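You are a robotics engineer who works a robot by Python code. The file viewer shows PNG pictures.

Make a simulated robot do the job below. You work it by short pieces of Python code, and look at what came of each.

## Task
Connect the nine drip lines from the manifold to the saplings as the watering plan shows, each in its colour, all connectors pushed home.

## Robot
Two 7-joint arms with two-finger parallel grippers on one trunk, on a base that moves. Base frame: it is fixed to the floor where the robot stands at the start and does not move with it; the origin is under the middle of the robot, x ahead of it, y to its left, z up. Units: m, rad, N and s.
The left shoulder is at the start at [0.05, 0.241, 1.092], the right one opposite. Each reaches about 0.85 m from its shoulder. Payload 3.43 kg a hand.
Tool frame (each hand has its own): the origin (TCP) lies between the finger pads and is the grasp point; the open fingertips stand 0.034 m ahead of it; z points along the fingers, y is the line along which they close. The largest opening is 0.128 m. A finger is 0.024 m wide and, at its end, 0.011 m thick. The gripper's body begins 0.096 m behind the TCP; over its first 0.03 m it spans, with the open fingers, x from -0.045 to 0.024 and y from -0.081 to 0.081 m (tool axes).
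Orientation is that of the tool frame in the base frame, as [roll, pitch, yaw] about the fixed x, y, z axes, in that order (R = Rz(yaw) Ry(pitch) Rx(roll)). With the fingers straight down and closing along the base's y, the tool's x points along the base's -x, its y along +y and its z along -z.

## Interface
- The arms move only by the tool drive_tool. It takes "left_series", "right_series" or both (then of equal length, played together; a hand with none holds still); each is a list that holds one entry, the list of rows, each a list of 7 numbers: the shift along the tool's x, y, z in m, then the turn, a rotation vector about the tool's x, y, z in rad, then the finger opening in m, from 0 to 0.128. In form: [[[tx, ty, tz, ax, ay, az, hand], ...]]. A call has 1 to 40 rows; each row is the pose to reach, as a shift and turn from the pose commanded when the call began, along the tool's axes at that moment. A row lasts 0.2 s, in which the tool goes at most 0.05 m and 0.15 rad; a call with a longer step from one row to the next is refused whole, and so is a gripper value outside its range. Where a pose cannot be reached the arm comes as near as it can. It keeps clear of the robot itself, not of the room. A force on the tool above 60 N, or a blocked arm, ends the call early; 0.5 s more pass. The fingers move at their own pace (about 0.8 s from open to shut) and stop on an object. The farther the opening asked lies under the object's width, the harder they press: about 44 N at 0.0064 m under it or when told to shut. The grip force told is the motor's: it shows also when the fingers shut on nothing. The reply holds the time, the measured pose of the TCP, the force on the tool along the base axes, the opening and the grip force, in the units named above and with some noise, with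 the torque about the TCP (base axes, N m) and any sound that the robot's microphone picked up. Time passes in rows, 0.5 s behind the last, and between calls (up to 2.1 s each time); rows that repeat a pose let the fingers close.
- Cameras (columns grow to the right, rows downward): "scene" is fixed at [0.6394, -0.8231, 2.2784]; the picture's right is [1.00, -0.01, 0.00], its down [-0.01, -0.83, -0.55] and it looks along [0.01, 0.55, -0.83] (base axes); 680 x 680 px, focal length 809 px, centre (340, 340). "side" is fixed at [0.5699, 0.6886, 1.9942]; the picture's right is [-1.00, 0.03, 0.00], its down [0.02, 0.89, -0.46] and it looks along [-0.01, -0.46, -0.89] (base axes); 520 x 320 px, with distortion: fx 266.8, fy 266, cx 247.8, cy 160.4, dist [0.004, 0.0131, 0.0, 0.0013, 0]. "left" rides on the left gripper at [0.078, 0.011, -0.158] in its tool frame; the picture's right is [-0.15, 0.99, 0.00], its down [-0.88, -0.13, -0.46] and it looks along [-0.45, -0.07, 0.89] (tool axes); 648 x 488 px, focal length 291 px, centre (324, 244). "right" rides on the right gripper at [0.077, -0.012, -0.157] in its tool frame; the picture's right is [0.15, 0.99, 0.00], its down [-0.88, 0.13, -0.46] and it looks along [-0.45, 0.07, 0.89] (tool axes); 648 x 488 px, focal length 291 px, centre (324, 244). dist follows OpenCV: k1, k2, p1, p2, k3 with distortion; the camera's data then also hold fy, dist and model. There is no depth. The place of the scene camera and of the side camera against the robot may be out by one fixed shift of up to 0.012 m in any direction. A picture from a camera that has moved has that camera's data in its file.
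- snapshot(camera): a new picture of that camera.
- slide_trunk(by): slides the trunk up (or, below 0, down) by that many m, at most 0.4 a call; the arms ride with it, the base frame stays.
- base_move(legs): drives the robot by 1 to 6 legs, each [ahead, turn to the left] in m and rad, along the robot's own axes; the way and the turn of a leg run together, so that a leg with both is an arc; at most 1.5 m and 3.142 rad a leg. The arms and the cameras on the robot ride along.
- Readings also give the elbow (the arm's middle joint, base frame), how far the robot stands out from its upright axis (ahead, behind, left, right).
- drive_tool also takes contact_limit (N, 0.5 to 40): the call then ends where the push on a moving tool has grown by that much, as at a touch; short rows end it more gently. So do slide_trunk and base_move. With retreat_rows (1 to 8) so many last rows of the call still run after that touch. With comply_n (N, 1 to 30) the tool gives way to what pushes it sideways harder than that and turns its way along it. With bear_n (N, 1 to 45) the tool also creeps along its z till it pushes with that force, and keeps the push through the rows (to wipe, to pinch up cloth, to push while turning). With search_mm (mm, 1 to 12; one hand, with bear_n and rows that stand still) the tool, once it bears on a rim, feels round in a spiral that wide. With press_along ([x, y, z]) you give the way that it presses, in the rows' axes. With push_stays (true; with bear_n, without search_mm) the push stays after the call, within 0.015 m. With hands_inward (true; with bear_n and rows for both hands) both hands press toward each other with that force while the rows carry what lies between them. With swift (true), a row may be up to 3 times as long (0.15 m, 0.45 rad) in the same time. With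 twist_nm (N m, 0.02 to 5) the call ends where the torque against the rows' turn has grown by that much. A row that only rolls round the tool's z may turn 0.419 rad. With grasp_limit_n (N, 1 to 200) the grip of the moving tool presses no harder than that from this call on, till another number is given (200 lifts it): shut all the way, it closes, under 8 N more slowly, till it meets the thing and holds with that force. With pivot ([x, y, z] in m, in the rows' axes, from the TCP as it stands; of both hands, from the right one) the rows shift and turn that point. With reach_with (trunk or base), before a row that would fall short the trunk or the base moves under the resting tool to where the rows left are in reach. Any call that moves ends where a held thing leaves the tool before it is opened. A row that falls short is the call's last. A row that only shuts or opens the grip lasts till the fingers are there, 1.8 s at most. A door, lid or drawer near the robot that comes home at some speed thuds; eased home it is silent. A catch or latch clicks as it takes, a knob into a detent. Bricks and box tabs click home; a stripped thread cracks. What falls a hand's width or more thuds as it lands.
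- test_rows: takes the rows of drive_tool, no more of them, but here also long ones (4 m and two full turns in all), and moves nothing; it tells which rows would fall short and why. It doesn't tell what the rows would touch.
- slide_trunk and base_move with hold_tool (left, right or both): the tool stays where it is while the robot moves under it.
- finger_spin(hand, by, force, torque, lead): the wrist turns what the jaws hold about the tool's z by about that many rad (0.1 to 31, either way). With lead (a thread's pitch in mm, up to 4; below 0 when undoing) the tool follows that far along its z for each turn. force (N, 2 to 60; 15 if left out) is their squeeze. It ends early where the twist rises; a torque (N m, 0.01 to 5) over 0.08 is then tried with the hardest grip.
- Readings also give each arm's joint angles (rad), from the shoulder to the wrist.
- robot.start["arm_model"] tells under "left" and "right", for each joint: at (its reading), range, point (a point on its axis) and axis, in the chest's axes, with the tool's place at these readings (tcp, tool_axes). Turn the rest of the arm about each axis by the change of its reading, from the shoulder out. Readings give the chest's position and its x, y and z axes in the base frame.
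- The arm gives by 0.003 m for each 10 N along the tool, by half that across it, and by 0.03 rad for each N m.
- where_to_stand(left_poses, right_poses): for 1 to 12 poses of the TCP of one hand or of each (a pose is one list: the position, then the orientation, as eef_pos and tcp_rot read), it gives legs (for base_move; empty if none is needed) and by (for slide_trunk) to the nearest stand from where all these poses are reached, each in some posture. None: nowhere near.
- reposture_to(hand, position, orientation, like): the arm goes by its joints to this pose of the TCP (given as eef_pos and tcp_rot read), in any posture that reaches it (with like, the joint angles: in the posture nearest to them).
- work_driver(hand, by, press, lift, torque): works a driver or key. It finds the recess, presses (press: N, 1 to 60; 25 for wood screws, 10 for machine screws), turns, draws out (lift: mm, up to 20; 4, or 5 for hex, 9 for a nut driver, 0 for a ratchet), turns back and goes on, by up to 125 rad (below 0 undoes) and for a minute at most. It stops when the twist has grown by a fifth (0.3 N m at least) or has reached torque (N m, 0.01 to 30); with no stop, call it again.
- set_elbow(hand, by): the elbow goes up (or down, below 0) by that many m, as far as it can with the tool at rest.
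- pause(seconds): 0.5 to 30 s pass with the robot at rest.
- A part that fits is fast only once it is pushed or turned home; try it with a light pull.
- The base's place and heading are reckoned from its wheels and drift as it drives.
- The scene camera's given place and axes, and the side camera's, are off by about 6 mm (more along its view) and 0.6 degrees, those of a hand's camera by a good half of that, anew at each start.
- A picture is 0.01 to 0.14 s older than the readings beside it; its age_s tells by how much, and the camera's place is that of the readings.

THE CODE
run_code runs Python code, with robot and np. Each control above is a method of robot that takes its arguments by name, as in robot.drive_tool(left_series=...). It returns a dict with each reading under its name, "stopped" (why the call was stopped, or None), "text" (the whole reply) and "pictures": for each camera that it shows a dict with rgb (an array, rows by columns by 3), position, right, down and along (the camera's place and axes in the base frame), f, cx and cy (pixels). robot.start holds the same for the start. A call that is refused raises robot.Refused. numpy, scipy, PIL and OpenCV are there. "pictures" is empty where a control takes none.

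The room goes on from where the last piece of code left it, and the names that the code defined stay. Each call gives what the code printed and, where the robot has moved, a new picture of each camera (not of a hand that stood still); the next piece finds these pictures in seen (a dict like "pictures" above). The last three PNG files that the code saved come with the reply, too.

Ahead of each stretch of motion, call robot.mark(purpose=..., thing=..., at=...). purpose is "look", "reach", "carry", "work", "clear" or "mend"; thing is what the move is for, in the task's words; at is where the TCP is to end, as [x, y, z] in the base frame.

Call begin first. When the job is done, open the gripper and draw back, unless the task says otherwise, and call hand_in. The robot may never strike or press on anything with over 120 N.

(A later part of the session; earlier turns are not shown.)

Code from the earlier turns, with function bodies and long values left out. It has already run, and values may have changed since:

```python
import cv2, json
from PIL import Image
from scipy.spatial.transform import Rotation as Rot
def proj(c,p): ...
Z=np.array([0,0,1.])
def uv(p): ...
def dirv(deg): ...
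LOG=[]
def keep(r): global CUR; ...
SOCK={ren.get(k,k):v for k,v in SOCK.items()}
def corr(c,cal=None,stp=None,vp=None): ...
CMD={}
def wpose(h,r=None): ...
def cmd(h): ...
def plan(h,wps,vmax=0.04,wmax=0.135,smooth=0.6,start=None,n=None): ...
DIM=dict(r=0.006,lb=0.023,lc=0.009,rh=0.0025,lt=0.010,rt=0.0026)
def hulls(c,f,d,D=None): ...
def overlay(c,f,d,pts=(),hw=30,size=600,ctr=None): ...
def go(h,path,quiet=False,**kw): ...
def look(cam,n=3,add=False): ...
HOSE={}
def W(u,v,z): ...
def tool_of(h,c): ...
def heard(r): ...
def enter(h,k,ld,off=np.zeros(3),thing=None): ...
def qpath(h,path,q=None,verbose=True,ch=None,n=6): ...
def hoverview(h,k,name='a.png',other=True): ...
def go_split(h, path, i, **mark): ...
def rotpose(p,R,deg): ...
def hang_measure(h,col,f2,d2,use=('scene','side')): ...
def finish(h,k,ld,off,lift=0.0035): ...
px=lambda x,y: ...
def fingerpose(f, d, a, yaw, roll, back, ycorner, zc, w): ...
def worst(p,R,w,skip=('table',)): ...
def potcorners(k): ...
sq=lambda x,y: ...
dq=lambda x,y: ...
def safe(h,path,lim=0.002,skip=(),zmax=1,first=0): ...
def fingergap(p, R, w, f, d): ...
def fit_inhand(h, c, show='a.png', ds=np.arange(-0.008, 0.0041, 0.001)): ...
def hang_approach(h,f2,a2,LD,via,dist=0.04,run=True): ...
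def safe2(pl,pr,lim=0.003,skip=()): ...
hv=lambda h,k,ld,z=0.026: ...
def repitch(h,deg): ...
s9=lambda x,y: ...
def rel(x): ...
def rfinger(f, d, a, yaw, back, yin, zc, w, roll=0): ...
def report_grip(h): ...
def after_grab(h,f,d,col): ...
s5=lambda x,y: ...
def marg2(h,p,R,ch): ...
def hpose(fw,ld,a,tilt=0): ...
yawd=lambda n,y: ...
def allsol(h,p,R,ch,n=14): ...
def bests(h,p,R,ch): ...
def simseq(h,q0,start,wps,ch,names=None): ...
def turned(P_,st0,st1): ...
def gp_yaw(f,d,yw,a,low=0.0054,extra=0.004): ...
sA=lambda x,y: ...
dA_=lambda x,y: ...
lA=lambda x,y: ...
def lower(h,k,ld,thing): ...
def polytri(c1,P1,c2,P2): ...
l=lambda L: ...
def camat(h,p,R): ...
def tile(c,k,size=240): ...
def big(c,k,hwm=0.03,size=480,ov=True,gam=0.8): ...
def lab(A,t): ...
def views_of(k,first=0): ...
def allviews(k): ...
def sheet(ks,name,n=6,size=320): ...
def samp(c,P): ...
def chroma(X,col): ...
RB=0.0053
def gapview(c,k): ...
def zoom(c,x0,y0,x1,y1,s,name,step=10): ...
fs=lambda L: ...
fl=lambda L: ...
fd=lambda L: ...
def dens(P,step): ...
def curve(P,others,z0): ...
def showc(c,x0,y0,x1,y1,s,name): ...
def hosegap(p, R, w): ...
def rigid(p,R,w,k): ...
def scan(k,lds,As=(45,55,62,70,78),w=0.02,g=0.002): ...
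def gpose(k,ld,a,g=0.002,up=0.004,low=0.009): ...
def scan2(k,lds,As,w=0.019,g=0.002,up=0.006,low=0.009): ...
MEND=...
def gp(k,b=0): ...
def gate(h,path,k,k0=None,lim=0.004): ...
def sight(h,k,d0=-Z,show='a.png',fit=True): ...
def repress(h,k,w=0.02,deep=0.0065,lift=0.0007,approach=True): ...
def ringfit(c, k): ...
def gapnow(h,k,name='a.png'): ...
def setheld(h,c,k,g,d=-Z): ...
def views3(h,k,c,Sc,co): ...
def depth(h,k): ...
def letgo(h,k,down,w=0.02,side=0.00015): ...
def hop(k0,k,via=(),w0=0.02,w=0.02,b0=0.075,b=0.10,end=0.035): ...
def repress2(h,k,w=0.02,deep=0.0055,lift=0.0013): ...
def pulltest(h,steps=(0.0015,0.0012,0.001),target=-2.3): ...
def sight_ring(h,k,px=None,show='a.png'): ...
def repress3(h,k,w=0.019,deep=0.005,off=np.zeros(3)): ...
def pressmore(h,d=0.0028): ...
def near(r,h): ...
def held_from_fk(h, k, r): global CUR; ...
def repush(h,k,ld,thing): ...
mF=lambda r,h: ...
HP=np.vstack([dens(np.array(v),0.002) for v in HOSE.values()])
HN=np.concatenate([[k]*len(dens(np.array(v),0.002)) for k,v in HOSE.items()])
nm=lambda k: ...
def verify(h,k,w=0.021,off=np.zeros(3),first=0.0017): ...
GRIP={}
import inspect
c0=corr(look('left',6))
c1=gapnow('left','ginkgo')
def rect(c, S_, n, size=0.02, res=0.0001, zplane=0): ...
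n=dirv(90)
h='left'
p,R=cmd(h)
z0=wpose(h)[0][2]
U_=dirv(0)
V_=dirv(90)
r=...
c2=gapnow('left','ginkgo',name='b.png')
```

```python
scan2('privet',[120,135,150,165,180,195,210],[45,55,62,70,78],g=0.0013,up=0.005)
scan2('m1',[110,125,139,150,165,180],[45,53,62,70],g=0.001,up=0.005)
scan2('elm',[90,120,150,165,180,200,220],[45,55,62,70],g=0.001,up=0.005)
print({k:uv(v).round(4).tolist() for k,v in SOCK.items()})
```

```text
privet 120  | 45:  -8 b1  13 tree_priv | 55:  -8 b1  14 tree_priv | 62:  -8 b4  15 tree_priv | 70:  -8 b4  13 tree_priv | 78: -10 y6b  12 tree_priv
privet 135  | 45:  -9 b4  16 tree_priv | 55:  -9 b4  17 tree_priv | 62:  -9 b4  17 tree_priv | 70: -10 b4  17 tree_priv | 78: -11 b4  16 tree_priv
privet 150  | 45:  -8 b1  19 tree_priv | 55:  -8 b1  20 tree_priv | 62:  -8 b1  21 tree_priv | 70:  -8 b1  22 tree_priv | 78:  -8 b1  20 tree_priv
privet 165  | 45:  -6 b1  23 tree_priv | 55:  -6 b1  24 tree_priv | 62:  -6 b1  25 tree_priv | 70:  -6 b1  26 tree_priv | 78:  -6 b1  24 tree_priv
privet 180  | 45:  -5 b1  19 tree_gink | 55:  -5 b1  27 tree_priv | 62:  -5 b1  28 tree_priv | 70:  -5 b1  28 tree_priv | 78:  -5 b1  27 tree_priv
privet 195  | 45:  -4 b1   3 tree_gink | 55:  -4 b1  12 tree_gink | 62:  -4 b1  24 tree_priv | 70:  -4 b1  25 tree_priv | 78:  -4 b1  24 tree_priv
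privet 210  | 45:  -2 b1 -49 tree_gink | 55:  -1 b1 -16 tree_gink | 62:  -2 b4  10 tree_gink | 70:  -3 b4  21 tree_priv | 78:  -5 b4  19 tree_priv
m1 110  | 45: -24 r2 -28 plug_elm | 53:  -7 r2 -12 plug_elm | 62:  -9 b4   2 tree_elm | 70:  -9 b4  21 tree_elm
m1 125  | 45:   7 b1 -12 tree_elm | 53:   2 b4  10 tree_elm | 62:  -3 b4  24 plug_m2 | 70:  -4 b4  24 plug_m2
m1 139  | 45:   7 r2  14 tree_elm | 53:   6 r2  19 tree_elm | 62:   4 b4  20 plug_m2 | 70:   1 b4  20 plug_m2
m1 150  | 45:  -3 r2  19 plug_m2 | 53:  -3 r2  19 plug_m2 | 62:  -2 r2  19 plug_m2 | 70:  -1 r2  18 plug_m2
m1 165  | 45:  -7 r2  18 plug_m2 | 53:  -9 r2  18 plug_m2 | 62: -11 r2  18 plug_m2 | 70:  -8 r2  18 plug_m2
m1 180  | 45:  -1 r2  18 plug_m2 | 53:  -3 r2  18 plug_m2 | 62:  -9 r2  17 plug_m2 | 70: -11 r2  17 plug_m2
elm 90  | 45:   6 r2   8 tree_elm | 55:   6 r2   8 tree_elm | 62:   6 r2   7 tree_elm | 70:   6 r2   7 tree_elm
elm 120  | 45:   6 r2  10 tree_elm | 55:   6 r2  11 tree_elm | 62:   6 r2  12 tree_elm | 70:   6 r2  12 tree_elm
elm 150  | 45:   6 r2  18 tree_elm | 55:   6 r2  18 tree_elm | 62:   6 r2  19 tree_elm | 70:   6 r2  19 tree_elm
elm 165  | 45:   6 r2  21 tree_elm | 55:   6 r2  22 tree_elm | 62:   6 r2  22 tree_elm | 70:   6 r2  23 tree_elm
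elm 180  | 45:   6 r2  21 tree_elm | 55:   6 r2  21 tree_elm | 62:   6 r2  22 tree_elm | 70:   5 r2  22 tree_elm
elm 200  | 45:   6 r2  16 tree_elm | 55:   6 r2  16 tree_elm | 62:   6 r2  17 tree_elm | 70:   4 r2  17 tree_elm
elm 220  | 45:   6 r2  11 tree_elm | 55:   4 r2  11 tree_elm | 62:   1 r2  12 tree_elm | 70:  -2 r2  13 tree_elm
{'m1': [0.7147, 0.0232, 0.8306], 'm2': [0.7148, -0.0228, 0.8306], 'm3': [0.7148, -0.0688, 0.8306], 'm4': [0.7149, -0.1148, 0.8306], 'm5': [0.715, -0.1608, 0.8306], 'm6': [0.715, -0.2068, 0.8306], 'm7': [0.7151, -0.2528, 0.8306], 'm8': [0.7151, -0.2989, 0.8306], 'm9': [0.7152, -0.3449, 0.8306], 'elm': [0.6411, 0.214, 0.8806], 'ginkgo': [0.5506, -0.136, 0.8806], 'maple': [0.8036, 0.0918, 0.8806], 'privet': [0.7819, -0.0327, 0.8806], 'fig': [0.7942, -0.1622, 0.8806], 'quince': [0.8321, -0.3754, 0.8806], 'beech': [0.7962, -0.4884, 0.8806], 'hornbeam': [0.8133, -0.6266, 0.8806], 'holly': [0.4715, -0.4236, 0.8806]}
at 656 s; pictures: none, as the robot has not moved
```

```python
cs=corr(look('scene',6));cd=corr(look('side',6))
def crop_h(c,ctr,hw,size=700,hs=True):
    cx,cy=np.round(proj(c,ctr)).astype(int);s=size/(2*hw)
    o_=np.array(Image.fromarray(np.clip(c['rgb'],0,255).astype(np.uint8)).crop((cx-hw,cy-hw,cx+hw,cy+hw)).resize((size,size),Image.LANCZOS))
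    if hs:
        for k in set(HN):
            P=HP[np.array(HN)==k];q=(proj(c,P)-[cx-hw,cy-hw]+.5)*s-.5
            for x in q[::3]: cv2.circle(o_,(int(x[0]),int(x[1])),1,(0,255,0),-1)
    return o_
Image.fromarray(np.hstack([crop_h(cs,SOCK['privet'],75,hs=False),crop_h(cs,SOCK['privet'],75)])).save('a.png')
Image.fromarray(np.hstack([crop_h(cd,SOCK['privet'],45,hs=False),crop_h(cd,SOCK['privet'],45)])).save('b.png')
for k in('b1','b4','y6','y6b','r2'):
    if k in HOSE: print(k,np.array([uv(p) for p in HP[np.array(HN)==k][::8]]).round(3).tolist())
print(list(HOSE))
```

```text
b1 [[0.714, 0.023, 0.864], [0.719, 0.022, 0.879], [0.726, 0.019, 0.892], [0.737, 0.012, 0.901], [0.75, 0.004, 0.906], [0.763, -0.005, 0.908], [0.777, -0.013, 0.908], [0.792, -0.019, 0.908], [0.807, -0.024, 0.906], [0.82, -0.032, 0.906], [0.833, -0.042, 0.906], [0.847, -0.05, 0.905], [0.859, -0.053, 0.897], [0.872, -0.054, 0.887], [0.885, -0.056, 0.878], [0.898, -0.06, 0.87]]
b4 [[0.714, -0.115, 0.866], [0.717, -0.115, 0.882], [0.726, -0.115, 0.892], [0.741, -0.113, 0.896], [0.756, -0.107, 0.899], [0.768, -0.099, 0.904], [0.778, -0.088, 0.91], [0.785, -0.076, 0.917], [0.791, -0.063, 0.925], [0.793, -0.048, 0.93], [0.794, -0.033, 0.936], [0.791, -0.018, 0.94], [0.783, -0.005, 0.943], [0.773, 0.006, 0.949], [0.762, 0.017, 0.947], [0.749, 0.026, 0.946], [0.737, 0.034, 0.94], [0.729, 0.041, 0.929], [0.727, 0.05, 0.916], [0.724, 0.058, 0.902], [0.733, 0.067, 0.893], [0.742, 0.075, 0.883], [0.753, 0.085, 0.877], [0.763, 0.096, 0.871], [0.772, 0.108, 0.871], [0.781, 0.122, 0.873], [0.789, 0.135, 0.874], [0.799, 0.144, 0.883], [0.805, 0.145, 0.898], [0.807, 0.141, 0.912], [0.807, 0.134, 0.926], [0.806, 0.124, 0.937], [0.802, 0.109, 0.94], [0.8, 0.098, 0.935], [0.8, 0.093, 0.92]]
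y6 [[0.715, -0.205, 0.864], [0.717, -0.203, 0.88], [0.721, -0.196, 0.893], [0.729, -0.188, 0.904], [0.739, -0.177, 0.91], [0.75, -0.167, 0.911], [0.763, -0.157, 0.909], [0.776, -0.148, 0.908], [0.789, -0.14, 0.903], [0.802, -0.132, 0.899], [0.815, -0.125, 0.893], [0.828, -0.118, 0.888], [0.842, -0.113, 0.882], [0.856, -0.11, 0.875], [0.87, -0.107, 0.868], [0.885, -0.105, 0.862], [0.899, -0.102, 0.856], [0.913, -0.099, 0.849]]
y6b [[0.782, -0.033, 0.915], [0.784, -0.03, 0.93], [0.788, -0.023, 0.941], [0.797, -0.01, 0.944], [0.807, -0.004, 0.939], [0.819, -0.002, 0.929], [0.831, -0.001, 0.919], [0.843, -0.005, 0.909], [0.855, -0.01, 0.9], [0.867, -0.015, 0.891], [0.879, -0.019, 0.881]]
r2 [[0.714, -0.022, 0.862], [0.713, -0.016, 0.877], [0.707, -0.013, 0.891], [0.7, -0.008, 0.904], [0.689, 0.0, 0.912], [0.678, 0.011, 0.912], [0.664, 0.02, 0.914], [0.654, 0.027, 0.904], [0.643, 0.033, 0.894], [0.632, 0.039, 0.884], [0.623, 0.044, 0.872], [0.612, 0.049, 0.861], [0.603, 0.054, 0.849], [0.593, 0.058, 0.837], [0.582, 0.062, 0.827], [0.571, 0.066, 0.816], [0.558, 0.072, 0.81], [0.547, 0.081, 0.812], [0.544, 0.093, 0.818], [0.552, 0.099, 0.83], [0.562, 0.103, 0.842], [0.574, 0.104, 0.852], [0.588, 0.108, 0.859], [0.602, 0.112, 0.865], [0.617, 0.115, 0.87], [0.631, 0.12, 0.876], [0.641, 0.129, 0.883], [0.65, 0.138, 0.893], [0.656, 0.148, 0.903], [0.659, 0.16, 0.913], [0.659, 0.172, 0.923], [0.657, 0.186, 0.93], [0.651, 0.201, 0.934], [0.644, 0.211, 0.925]]
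['y8', 'r2', 'b1', 'y3', 'b4', 'r5', 'y6', 'r9', 'b7', 'y6b', 'b1b']
at 656 s; pictures: a.png, b.png
```

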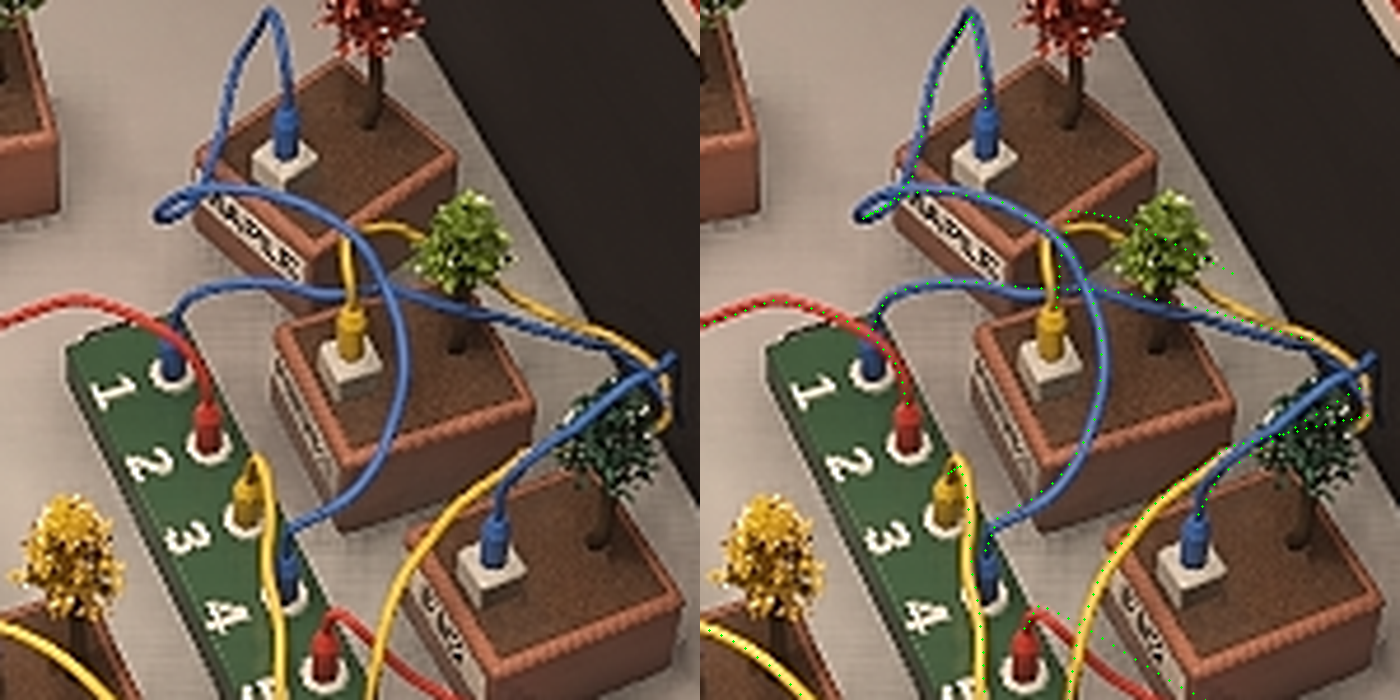

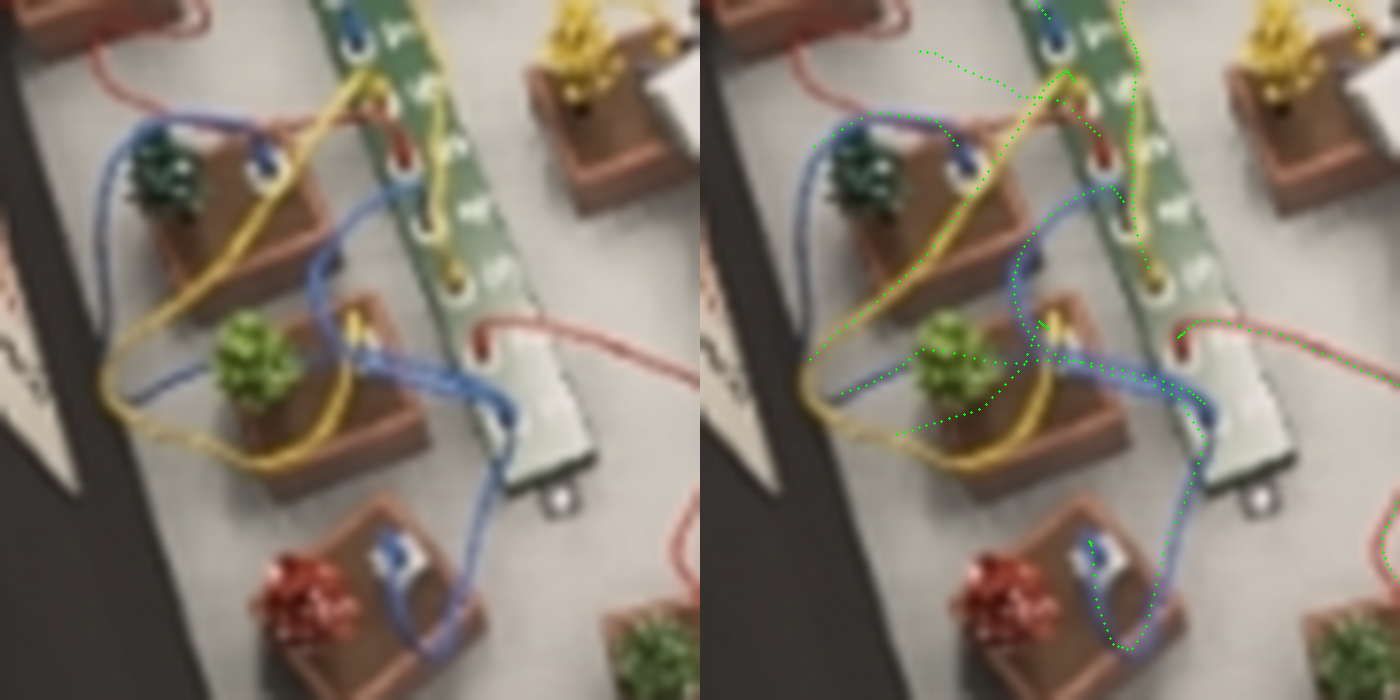

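```python
scan2('privet',[190,195,200,205],[62,66,70,74],g=0.0013,up=0.0045,w=0.018)
h='left'
MEND['privet']=(196,68,0.0013,0.0045)
p0,R0=cmd(h);pg,Rg=gp('privet',0.06)
print(uv(pg))
from scipy.spatial.transform import Slerp
sl=Slerp([0,1],Rot.from_matrix([R0,Rg]))
wps=[(p0-R0[:,2]*0.045,R0,0.021),(W(0.56,-0.045,1.02),sl(0.15).as_matrix(),0.02),(W(0.66,-0.01,1.06),sl(0.6).as_matrix(),0.019),(pg-Rg[:,2]*0.04,Rg,0.018),(pg,Rg,0.018)]
path=plan(h,wps,vmax=0.035)
print(gate(h,path,'privet','ginkgo'))
full=path+[(*gp('privet',0.03),0.018),(*gp('privet',0),0.018)]
qpath(h,full);print([ (round(hosegap(p,R,0.02)[0],3),hosegap(p,R,0.02)[1]) for p,R,w in full])
```

```text
privet 190  | 62:  -4 b1  26 tree_priv | 66:  -4 b1  26 tree_priv | 70:  -4 b1  26 tree_priv | 74:  -4 b1  26 tree_priv
privet 195  | 62:  -3 b1  24 tree_priv | 66:  -3 b1  25 tree_priv | 70:  -3 b1  25 tree_priv | 74:  -3 b1  25 tree_priv
privet 200  | 62:  -2 b1  18 tree_gink | 66:  -2 b1  24 tree_priv | 70:  -3 b1  24 tree_priv | 74:  -3 b1  23 tree_priv
privet 205  | 62:  -2 b1  12 tree_gink | 66:  -2 b1  22 tree_priv | 70:  -2 b1  23 tree_priv | 74:  -3 b4  22 tree_priv
[ 0.746  -0.0429  0.9781]
hose gap 0.012 y3 at row 0
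[[ 0.    1.4   1.16 -1.7   2.33  1.25 -0.84  0.13  0.    0.09]
 [ 7.    1.61  1.22 -1.41  2.24  1.44 -1.31  0.68  0.    0.16]
 [15.    1.58  0.72 -1.61  1.69  1.2  -1.5   1.46  0.    0.16]] maxerr 0.0 minclear 0.093
16 rows; least clearance 0.021 tree_ginkgo at row 1
True
[[ 0.    1.4   1.16 -1.7   2.33  1.25 -0.84  0.13  0.    0.09]
 [ 3.    1.53  1.35 -1.5   2.39  1.51 -1.05  0.18  0.    0.11]
 [ 6.    1.59  1.27 -1.42  2.29  1.46 -1.24  0.56  0.    0.15]
 [10.    1.64  1.02 -1.46  2.06  1.32 -1.47  1.07  0.    0.17]
 [13.    1.63  0.76 -1.56  1.78  1.24 -1.56  1.43  0.    0.19]
 [17.    1.48  0.69 -1.64  1.58  1.12 -1.38  1.43  0.    0.12]] maxerr 0.0 minclear 0.093
[(np.float64(0.012), np.str_('y3')), (np.float64(0.024), np.str_('y3')), (np.float64(0.047), np.str_('y3')), (np.float64(0.073), np.str_('y3')), (np.float64(0.094), np.str_('y3')), (np.float64(0.105), np.str_('r2')), (np.float64(0.101), np.str_('r2')), (np.float64(0.101), np.str_('r2')), (np.float64(0.103), np.str_('r2')), (np.float64(0.098), np.str_('b4')), (np.float64(0.086), np.str_('b4')), (np.float64(0.076), np.str_('b4')), (np.float64(0.065), np.str_('b4')), (np.float64(0.048), np.str_('b4')), (np.float64(0.028), np.str_('b4')), (np.float64(0.02), np.str_('y6b')), (np.float64(0.006), np.str_('b4')), (np.float64(-0.004), np.str_('b1'))]
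at 656 s; pictures: scene, side
```

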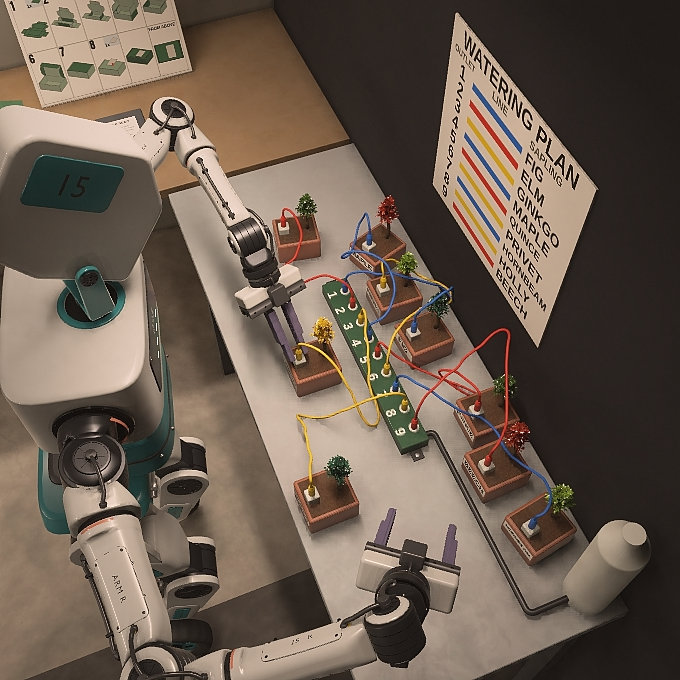

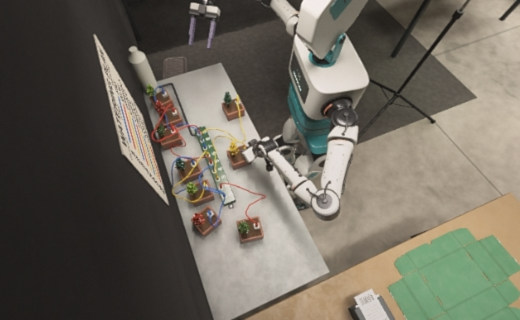

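```python
pg,Rg=gp('privet',0.045)
wps=[(p0-R0[:,2]*0.045,R0,0.021),(W(0.565,-0.04,1.01),sl(0.15).as_matrix(),0.02),(W(0.665,-0.015,1.035),sl(0.6).as_matrix(),0.019),(pg-Rg[:,2]*0.035,Rg,0.019),(pg,Rg,0.019)]
path=plan(h,wps,vmax=0.033)
if gate(h,path,'privet','ginkgo'):
    robot.mark(purpose='reach',thing='yellow drip line connector at the privet',at=gp('privet')[0].tolist())
    go(h,path)
    c0=corr(look(h,6))
    Image.fromarray(np.hstack([overlay(c0,SOCK['privet']+Z*0.0013,-Z,[SOCK['privet']],hw=36,size=600),big(c0,'privet',ov=False,size=600)])).save('a.png')
```

```text
hose gap 0.011 y6b at row 15
[[ 0.    1.39  1.15 -1.7   2.33  1.25 -0.84  0.13  0.    0.09]
 [ 7.    1.56  1.22 -1.43  2.24  1.38 -1.26  0.68  0.    0.17]
 [15.    1.53  0.72 -1.58  1.66  1.16 -1.49  1.45  0.    0.15]] maxerr 0.0 minclear 0.094
16 rows; least clearance 0.021 tree_ginkgo at row 1
left t 659.4 uvz [ 0.754  -0.0415  0.9627] err [ 2.6 -0.1 -1.5] 0.005 F [ 0.8  0.4 -0.8] w 0.0196 gf 0.0 q [ 1.61  0.71 -1.68  1.66  1.21 -1.44  1.47] cz 1.1999 []
at 659 s; pictures: scene, left, side, a.png
```

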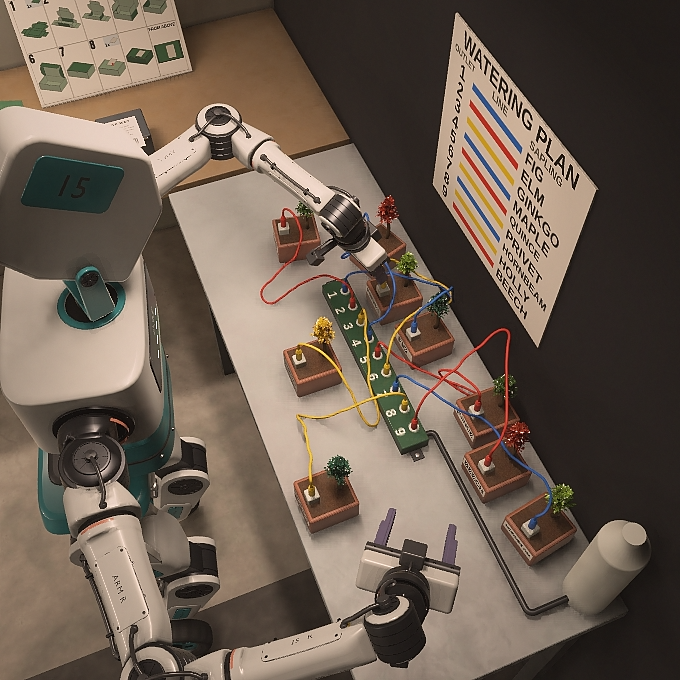

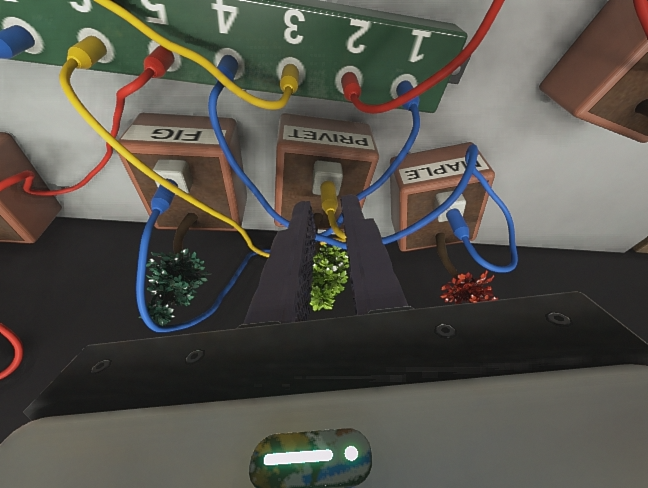

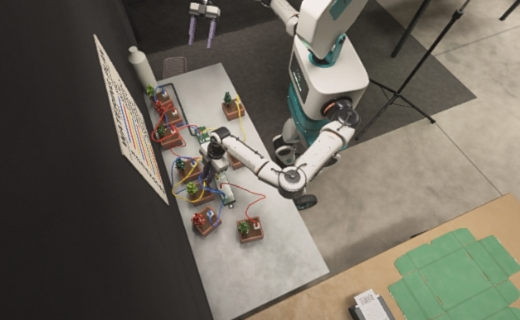

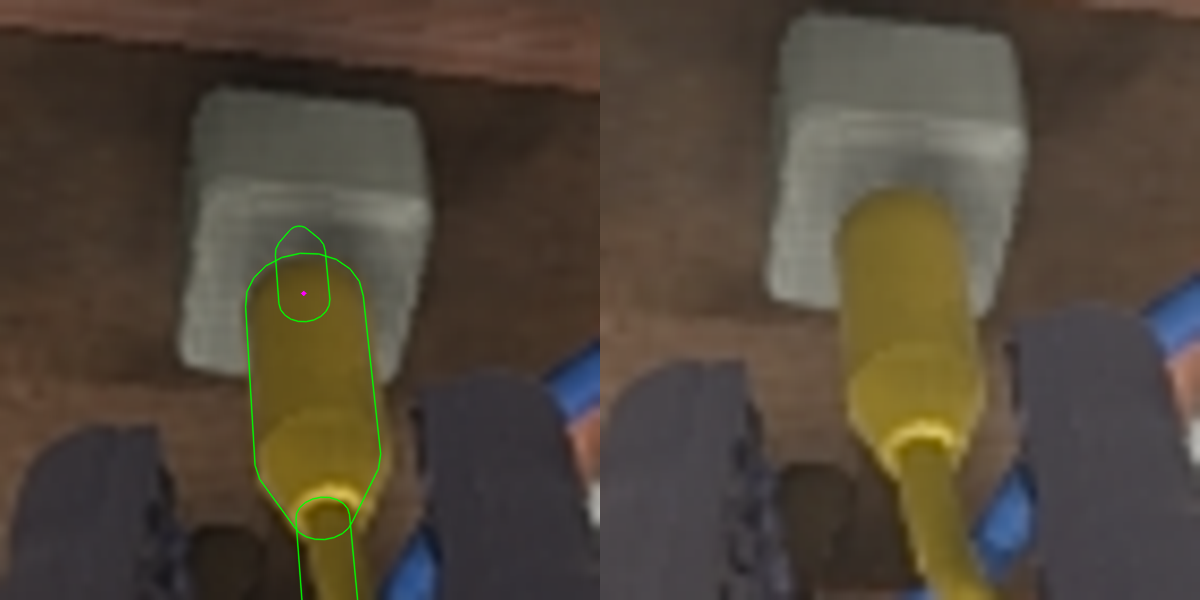

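```python
def presshome(h,k,w=0.018,off=np.zeros(3),D=0.0075):
    ld,a,g,up=MEND[k];p,R=gp(k);p=p+off;p0,R0=cmd(h);lat=(p-p0)-((p-p0)@R[:,2])*R[:,2]
    path=plan(h,[(p0+lat*0.9+(p-p0-lat)*0.3,R,w),(p,R,w)],vmax=0.013)
    if not gate(h,path,k): return 'gate'
    r=go(h,path+[(p,R,0)],contact_limit=8);z0=wpose(h)[0][2];GRIP[k]=wpose(h)
    if r['stopped'] or not 0.009<r[h+'_gripper_width']<0.013: return 'CHECK'
    robot.mark(purpose='work',thing='press the connector at '+nm(k)+' home',at=(p-Z*g).tolist())
    p,R=cmd(h);F=np.array(CUR[h+'_contact_force']);p=p+F*[1,1,0]*0.00015
    d=-Z*(D+g)+dirv(ld)*0.33*np.sin(np.radians(2*a))*D
    r=go(h,[(p+d*s,R,0) for s in(0.35,0.7,1,1,1)],contact_limit=28);F=mF(r,h)
    print('press',F.round(1),'sank %.1f'%((z0-wpose(h)[0][2])*1000),heard(r));return 'pressed'
p,R=tool_of(h,c0);CMD[h]=(p,R)
print(presshome(h,'privet',off=c0['right']*0.0005))
```

```text
hose gap -0.004 b1 at row 4
[[ 0.    1.59  0.71 -1.67  1.65  1.2  -1.43  1.46  0.    0.14]
 [ 2.    1.54  0.7  -1.67  1.61  1.16 -1.39  1.44  0.    0.13]
 [ 4.    1.5   0.7  -1.66  1.59  1.13 -1.37  1.43  0.    0.12]] maxerr 0.0 minclear 0.118
5 rows; least clearance 0.024 tree_privet at row 3
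left t 662.3 uvz [ 0.7649 -0.0367  0.9223] err [-2.7 -0.4 -0.2] 0.004 F [-0.1 -1.4 -0.5] w 0.0111 gf 43.6 q [ 1.54  0.7  -1.72  1.6   1.16 -1.34  1.45] cz 1.2017 []
left t 663.5 uvz [ 0.7649 -0.0377  0.9221] err [-1.  -0.7  8.4] 0.016 F [ 0.8  1.8 10.9] w 0.0114 gf 44.0 q [ 1.53  0.7  -1.72  1.6   1.13 -1.34  1.47] cz 1.2028 []
press [ 0.7  0.6 10.8] sank 0.2 []
pressed
at 664 s; pictures: scene, left, side
```

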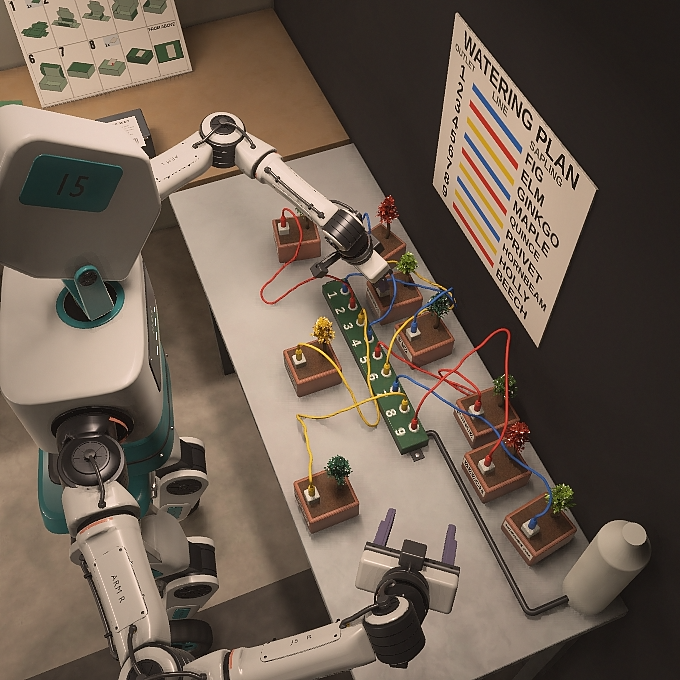

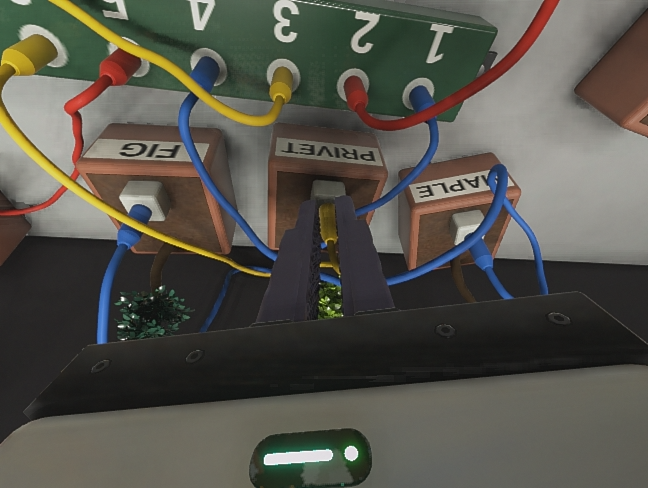

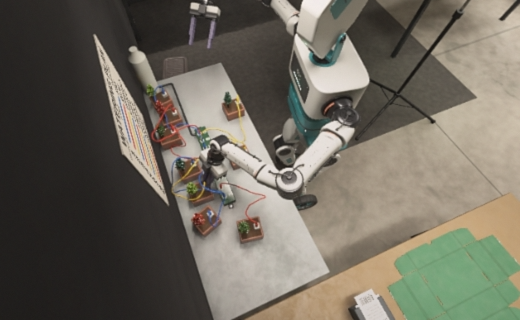

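```python
ca=corr(look(h,6))
z0=wpose(h)[0][2];p,R=cmd(h);d=-Z*0.0042+dirv(196)*0.0011
r=go(h,[(p+d,R,0)]*3,contact_limit=18);print(mF(r,h).round(1),'sank %.1f'%((z0-wpose(h)[0][2])*1000),heard(r))
cb=corr(look(h,6))
Image.fromarray(np.hstack([big(c,'privet',ov=False,size=500,gam=0.6) for c in(c0,ca,cb)])).save('a.png')
```

```text
left t 664.3 uvz [ 0.7647 -0.0378  0.922 ] err [-0.2 -0.5 12.5] 0.022 F [ 0.6  2.1 17.4] w 0.0114 gf 43.8 q [ 1.53  0.69 -1.72  1.6   1.12 -1.34  1.48] cz 1.204 []
[ 0.4  3.3 17.3] sank 0.1 []
at 664 s; pictures: scene, side, a.png
```

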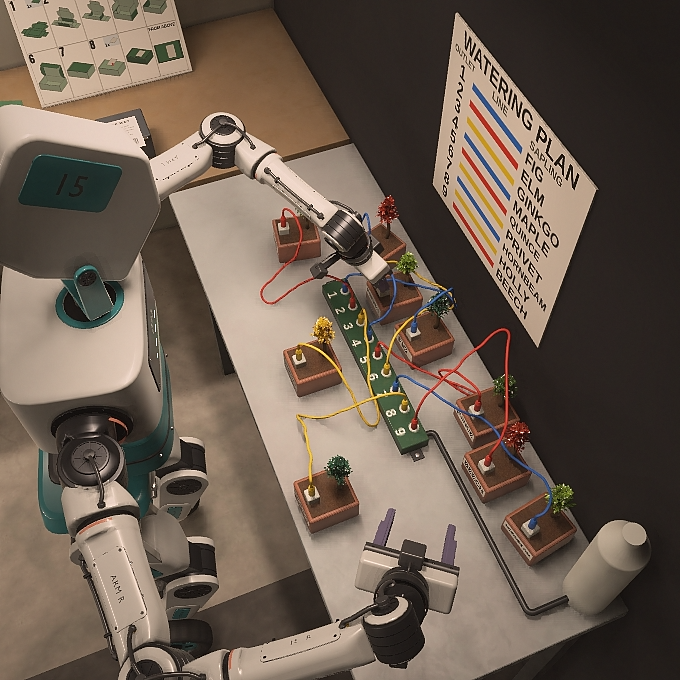

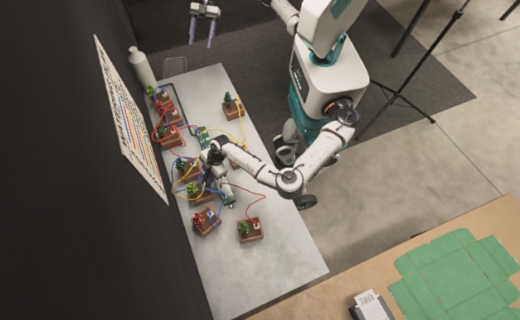

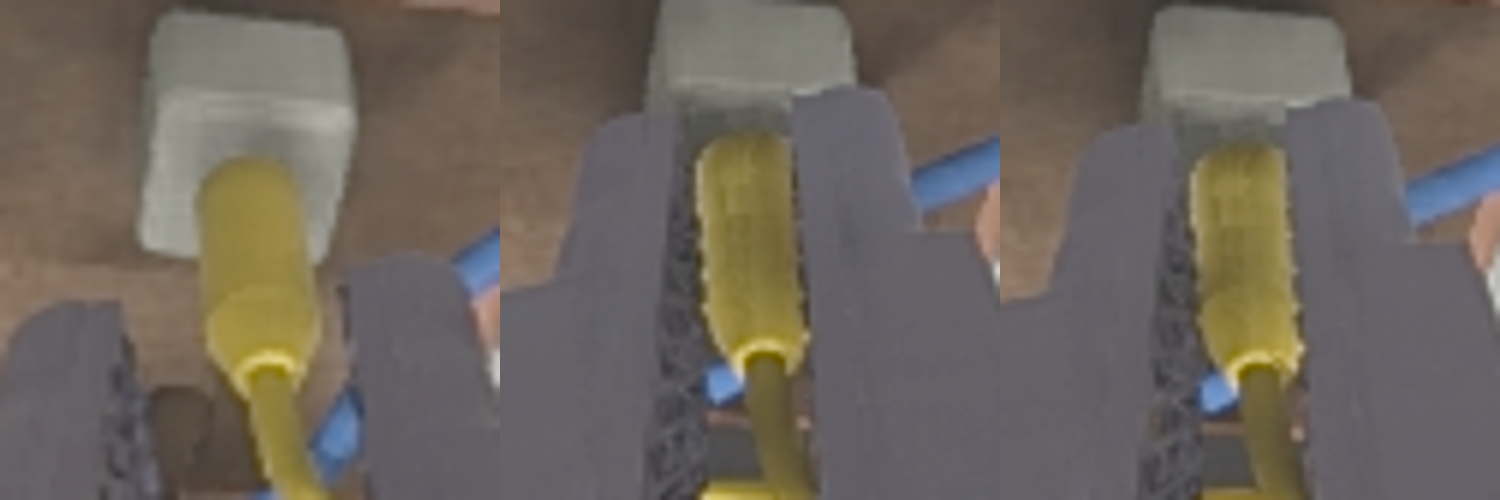

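```python
robot.mark(purpose='work',thing='light pull on the connector at the privet, then press it home',at=cmd(h)[0].tolist())
z0=wpose(h)[0][2];p,R=cmd(h);back=Z*0.0135-dirv(196)*0.0026
r=go(h,[(p+back*s,R,0) for s in(0.4,0.75,1,1,1)]);F=mF(r,h);print(F.round(1),'rose %.1f'%((wpose(h)[0][2]-z0)*1000))
tot=0;state='unsure'
for i in range(5):
    if F[2]<-1.8: state='holds';break
    if wpose(h)[0][2]-z0>0.0018: state='free';break
    p,R=cmd(h);r=go(h,[(p+Z*0.0009,R,0)]*3,quiet=True);tot+=0.0009;F=mF(r,h);print(F.round(1),'rose %.1f'%((wpose(h)[0][2]-z0)*1000),heard(r))
print(state)
if state=='holds':
    p,R=cmd(h);d=-Z*(tot+0.0115)+dirv(196)*0.0022
    r=go(h,[(p+d*s,R,0) for s in(0.25,0.5,0.75,1,1,1)],contact_limit=30);F=mF(r,h);print('press',F.round(1),'rel %.1f'%((wpose(h)[0][2]-z0)*1000))
```

```text
left t 665.6 uvz [ 0.7645 -0.0374  0.9204] err [-2.9 -0.9 -2.6] 0.005 F [-1.1 -1.   0.4] w 0.0114 gf 44.1 q [ 1.53  0.69 -1.71  1.58  1.15 -1.35  1.45] cz 1.203 []
[-0.6 -1.   0.2] rose -1.6
[-0.4 -0.6 -1.4] rose 1.0 []
[-0.3  0.5 -1.6] rose 2.1 []
free
at 667 s; pictures: scene, left, side
```

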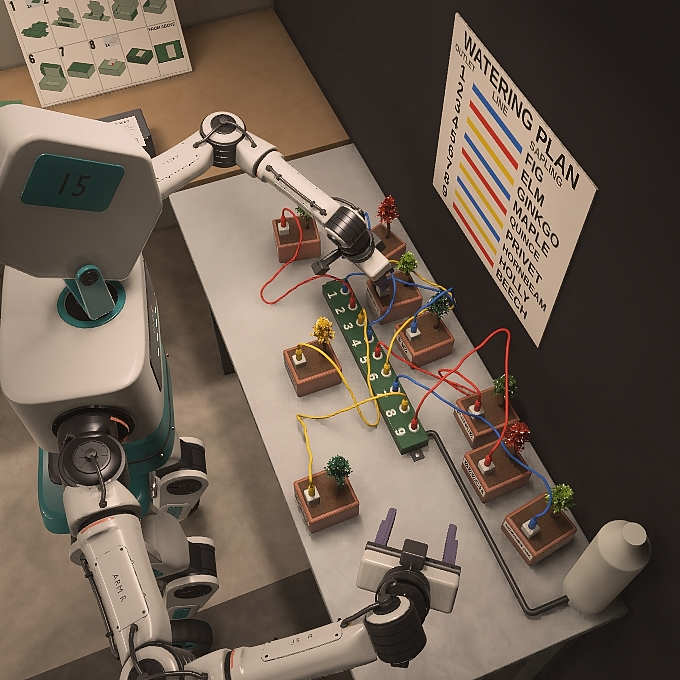

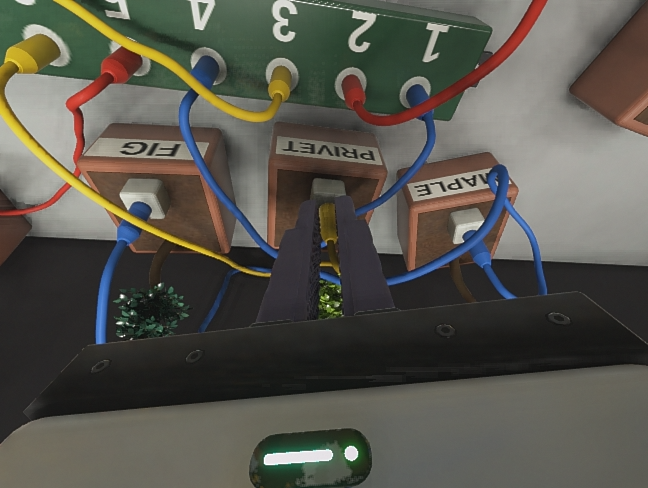

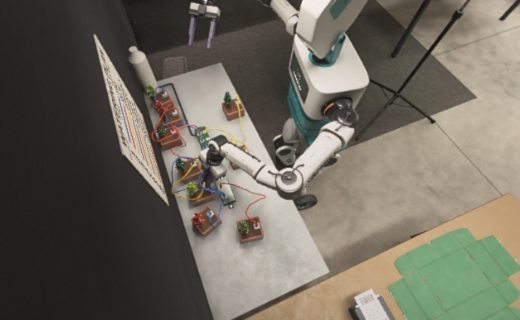

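```python
cc=corr(look(h,6))
Image.fromarray(np.hstack([big(c,'privet',ov=False,size=500,gam=0.6) for c in(ca,cb,cc)])).save('a.png')
print(type(LOG),len(LOG));
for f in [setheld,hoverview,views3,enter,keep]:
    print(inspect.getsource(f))
print(LOG[-1] if isinstance(LOG,list) else list(LOG)[:5])
```

```text
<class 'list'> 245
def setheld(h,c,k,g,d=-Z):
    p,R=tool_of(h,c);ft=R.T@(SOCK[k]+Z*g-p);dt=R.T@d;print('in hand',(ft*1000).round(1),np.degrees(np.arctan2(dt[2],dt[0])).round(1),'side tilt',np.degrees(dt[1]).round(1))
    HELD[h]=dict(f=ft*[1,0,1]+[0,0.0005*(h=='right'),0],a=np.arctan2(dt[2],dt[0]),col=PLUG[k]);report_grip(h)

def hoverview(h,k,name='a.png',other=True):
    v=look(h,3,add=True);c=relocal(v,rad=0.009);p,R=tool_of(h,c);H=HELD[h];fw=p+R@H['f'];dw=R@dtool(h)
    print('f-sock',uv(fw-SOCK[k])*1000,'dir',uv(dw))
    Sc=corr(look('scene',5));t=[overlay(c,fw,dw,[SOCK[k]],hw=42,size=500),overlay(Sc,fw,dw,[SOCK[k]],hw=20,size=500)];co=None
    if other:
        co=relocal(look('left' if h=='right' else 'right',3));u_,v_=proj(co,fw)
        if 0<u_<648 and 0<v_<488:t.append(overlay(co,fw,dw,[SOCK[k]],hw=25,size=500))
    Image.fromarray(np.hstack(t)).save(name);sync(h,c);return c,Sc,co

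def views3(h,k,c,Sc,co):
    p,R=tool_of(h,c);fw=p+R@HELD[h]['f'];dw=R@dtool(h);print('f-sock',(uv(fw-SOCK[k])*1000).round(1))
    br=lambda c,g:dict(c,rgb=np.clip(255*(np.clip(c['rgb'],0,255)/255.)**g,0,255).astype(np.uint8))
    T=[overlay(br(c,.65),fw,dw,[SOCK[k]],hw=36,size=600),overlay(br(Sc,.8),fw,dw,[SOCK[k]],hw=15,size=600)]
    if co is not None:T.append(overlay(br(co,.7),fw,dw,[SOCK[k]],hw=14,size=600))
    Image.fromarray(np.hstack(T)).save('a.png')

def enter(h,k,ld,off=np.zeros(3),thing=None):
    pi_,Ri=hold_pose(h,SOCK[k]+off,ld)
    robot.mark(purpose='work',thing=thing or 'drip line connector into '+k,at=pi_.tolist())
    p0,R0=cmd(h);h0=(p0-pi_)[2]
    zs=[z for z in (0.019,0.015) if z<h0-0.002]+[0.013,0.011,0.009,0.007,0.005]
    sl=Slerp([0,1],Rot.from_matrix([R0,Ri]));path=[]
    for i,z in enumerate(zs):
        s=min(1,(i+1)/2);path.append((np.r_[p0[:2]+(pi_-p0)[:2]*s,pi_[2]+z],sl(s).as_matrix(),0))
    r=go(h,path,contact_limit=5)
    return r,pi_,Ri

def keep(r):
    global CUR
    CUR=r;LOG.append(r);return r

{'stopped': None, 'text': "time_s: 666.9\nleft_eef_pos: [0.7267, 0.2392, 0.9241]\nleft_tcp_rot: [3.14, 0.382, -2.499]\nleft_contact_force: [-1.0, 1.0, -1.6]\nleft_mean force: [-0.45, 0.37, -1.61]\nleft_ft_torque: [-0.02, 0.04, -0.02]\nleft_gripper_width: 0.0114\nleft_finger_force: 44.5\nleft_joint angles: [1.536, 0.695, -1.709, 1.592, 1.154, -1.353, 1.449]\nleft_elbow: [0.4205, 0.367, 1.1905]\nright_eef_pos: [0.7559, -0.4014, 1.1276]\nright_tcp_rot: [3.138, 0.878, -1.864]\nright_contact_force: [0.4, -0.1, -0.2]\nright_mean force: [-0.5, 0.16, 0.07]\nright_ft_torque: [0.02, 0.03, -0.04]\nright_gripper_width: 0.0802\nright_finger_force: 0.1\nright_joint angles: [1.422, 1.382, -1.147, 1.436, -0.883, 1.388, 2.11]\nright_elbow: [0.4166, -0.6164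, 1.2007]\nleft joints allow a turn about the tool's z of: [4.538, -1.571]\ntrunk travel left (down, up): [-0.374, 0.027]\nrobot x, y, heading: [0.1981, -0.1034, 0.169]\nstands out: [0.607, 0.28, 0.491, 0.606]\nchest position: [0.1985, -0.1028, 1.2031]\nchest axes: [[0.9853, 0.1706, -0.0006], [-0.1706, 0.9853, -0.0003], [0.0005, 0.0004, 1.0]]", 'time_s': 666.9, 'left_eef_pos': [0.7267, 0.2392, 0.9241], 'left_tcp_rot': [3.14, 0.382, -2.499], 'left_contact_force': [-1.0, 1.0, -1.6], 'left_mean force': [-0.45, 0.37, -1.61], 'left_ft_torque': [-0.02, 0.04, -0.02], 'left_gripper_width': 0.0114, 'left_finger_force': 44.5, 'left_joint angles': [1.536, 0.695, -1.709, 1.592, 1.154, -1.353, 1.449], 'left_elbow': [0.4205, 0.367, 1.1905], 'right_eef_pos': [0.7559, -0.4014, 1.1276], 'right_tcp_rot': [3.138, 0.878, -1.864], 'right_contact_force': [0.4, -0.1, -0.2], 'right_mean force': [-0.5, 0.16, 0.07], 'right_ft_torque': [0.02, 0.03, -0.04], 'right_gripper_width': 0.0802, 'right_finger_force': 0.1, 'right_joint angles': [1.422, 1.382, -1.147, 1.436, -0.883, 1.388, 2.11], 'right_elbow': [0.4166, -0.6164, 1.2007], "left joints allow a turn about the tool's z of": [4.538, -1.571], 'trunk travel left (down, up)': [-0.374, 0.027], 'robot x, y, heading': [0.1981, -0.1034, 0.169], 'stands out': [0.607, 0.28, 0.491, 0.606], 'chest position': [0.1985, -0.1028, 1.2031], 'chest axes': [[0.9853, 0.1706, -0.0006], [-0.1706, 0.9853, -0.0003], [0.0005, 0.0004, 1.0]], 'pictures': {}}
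at 667 s; pictures: a.png
```

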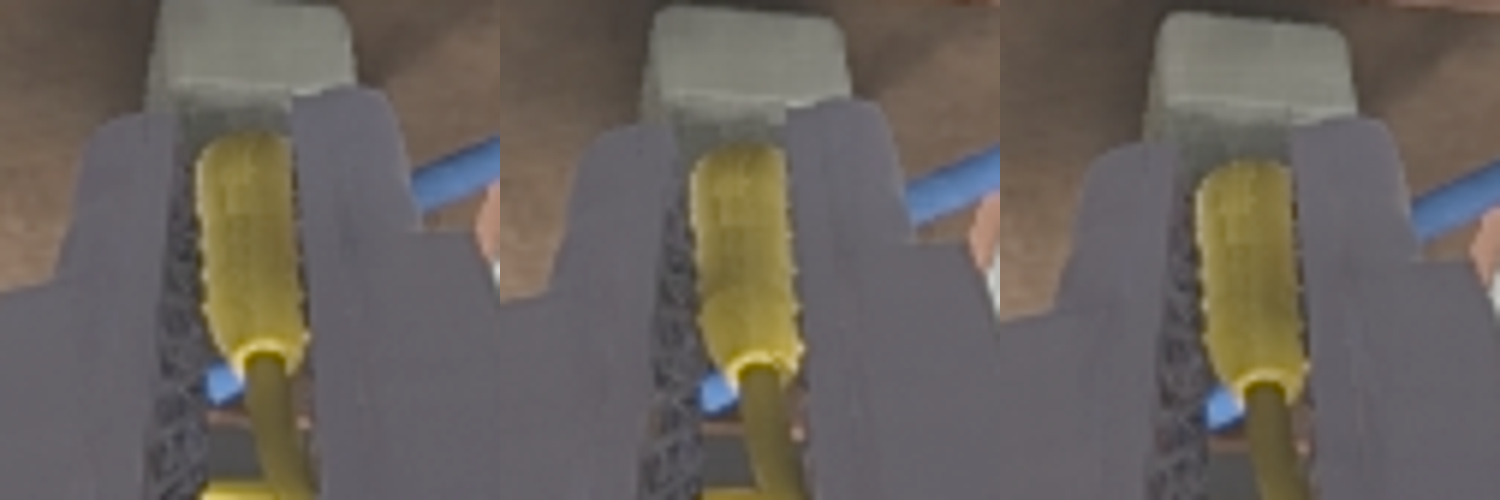

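```python
print(DIM)
P_in,R_in=wpose(h);print('in-socket pose',uv(P_in))
p,R=cmd(h)
robot.mark(purpose='mend',thing='lift the yellow connector clear of the privet socket to seat it anew',at=(p+Z*0.018).tolist())
path=[(p+Z*z,R,0) for z in(0.003,0.007,0.011,0.015,0.018,0.018)]
if gate(h,path,'privet'):
    r=go(h,path,contact_limit=4);print(heard(r),(uv(wpose(h)[0]-P_in)*1000).round(1))
    cd_=corr(look(h,6))
    Image.fromarray(np.hstack([big(c,'privet',ov=False,size=600,gam=0.6) for c in(cc,cd_)])).save('a.png')
```

```text
{'r': 0.006, 'lb': 0.024, 'lc': 0.008, 'rh': 0.0025, 'lt': 0.011, 'rt': 0.0026}
in-socket pose [ 0.766  -0.0363  0.9241]
hose gap -0.003 b1 at row 1
[[ 0.    1.53  0.7  -1.69  1.59  1.15 -1.36  1.44  0.    0.12]
 [ 2.    1.53  0.7  -1.66  1.59  1.15 -1.39  1.43  0.    0.13]
 [ 5.    1.52  0.7  -1.63  1.59  1.15 -1.41  1.42  0.    0.13]] maxerr 0.0 minclear 0.122
6 rows; least clearance 0.020 tree_privet at row 4
left t 667.9 uvz [ 0.7657 -0.0366  0.929 ] err [ -1.7  -0.  -13.8] 0.004 F [-1.7 -0.1  2.1] w 0.0114 gf 43.6 q [ 1.54  0.7  -1.7   1.6   1.15 -1.36  1.45] cz 1.2037 ['heard: pop', "stopped in row 3 (left hand): the force on the tool changed by as much as was asked; the commanded pose now lies on the row's line, as far along as th"]
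['heard: pop'] [-0.3 -0.3  4.9]
at 668 s; pictures: scene, left, side, a.png
```

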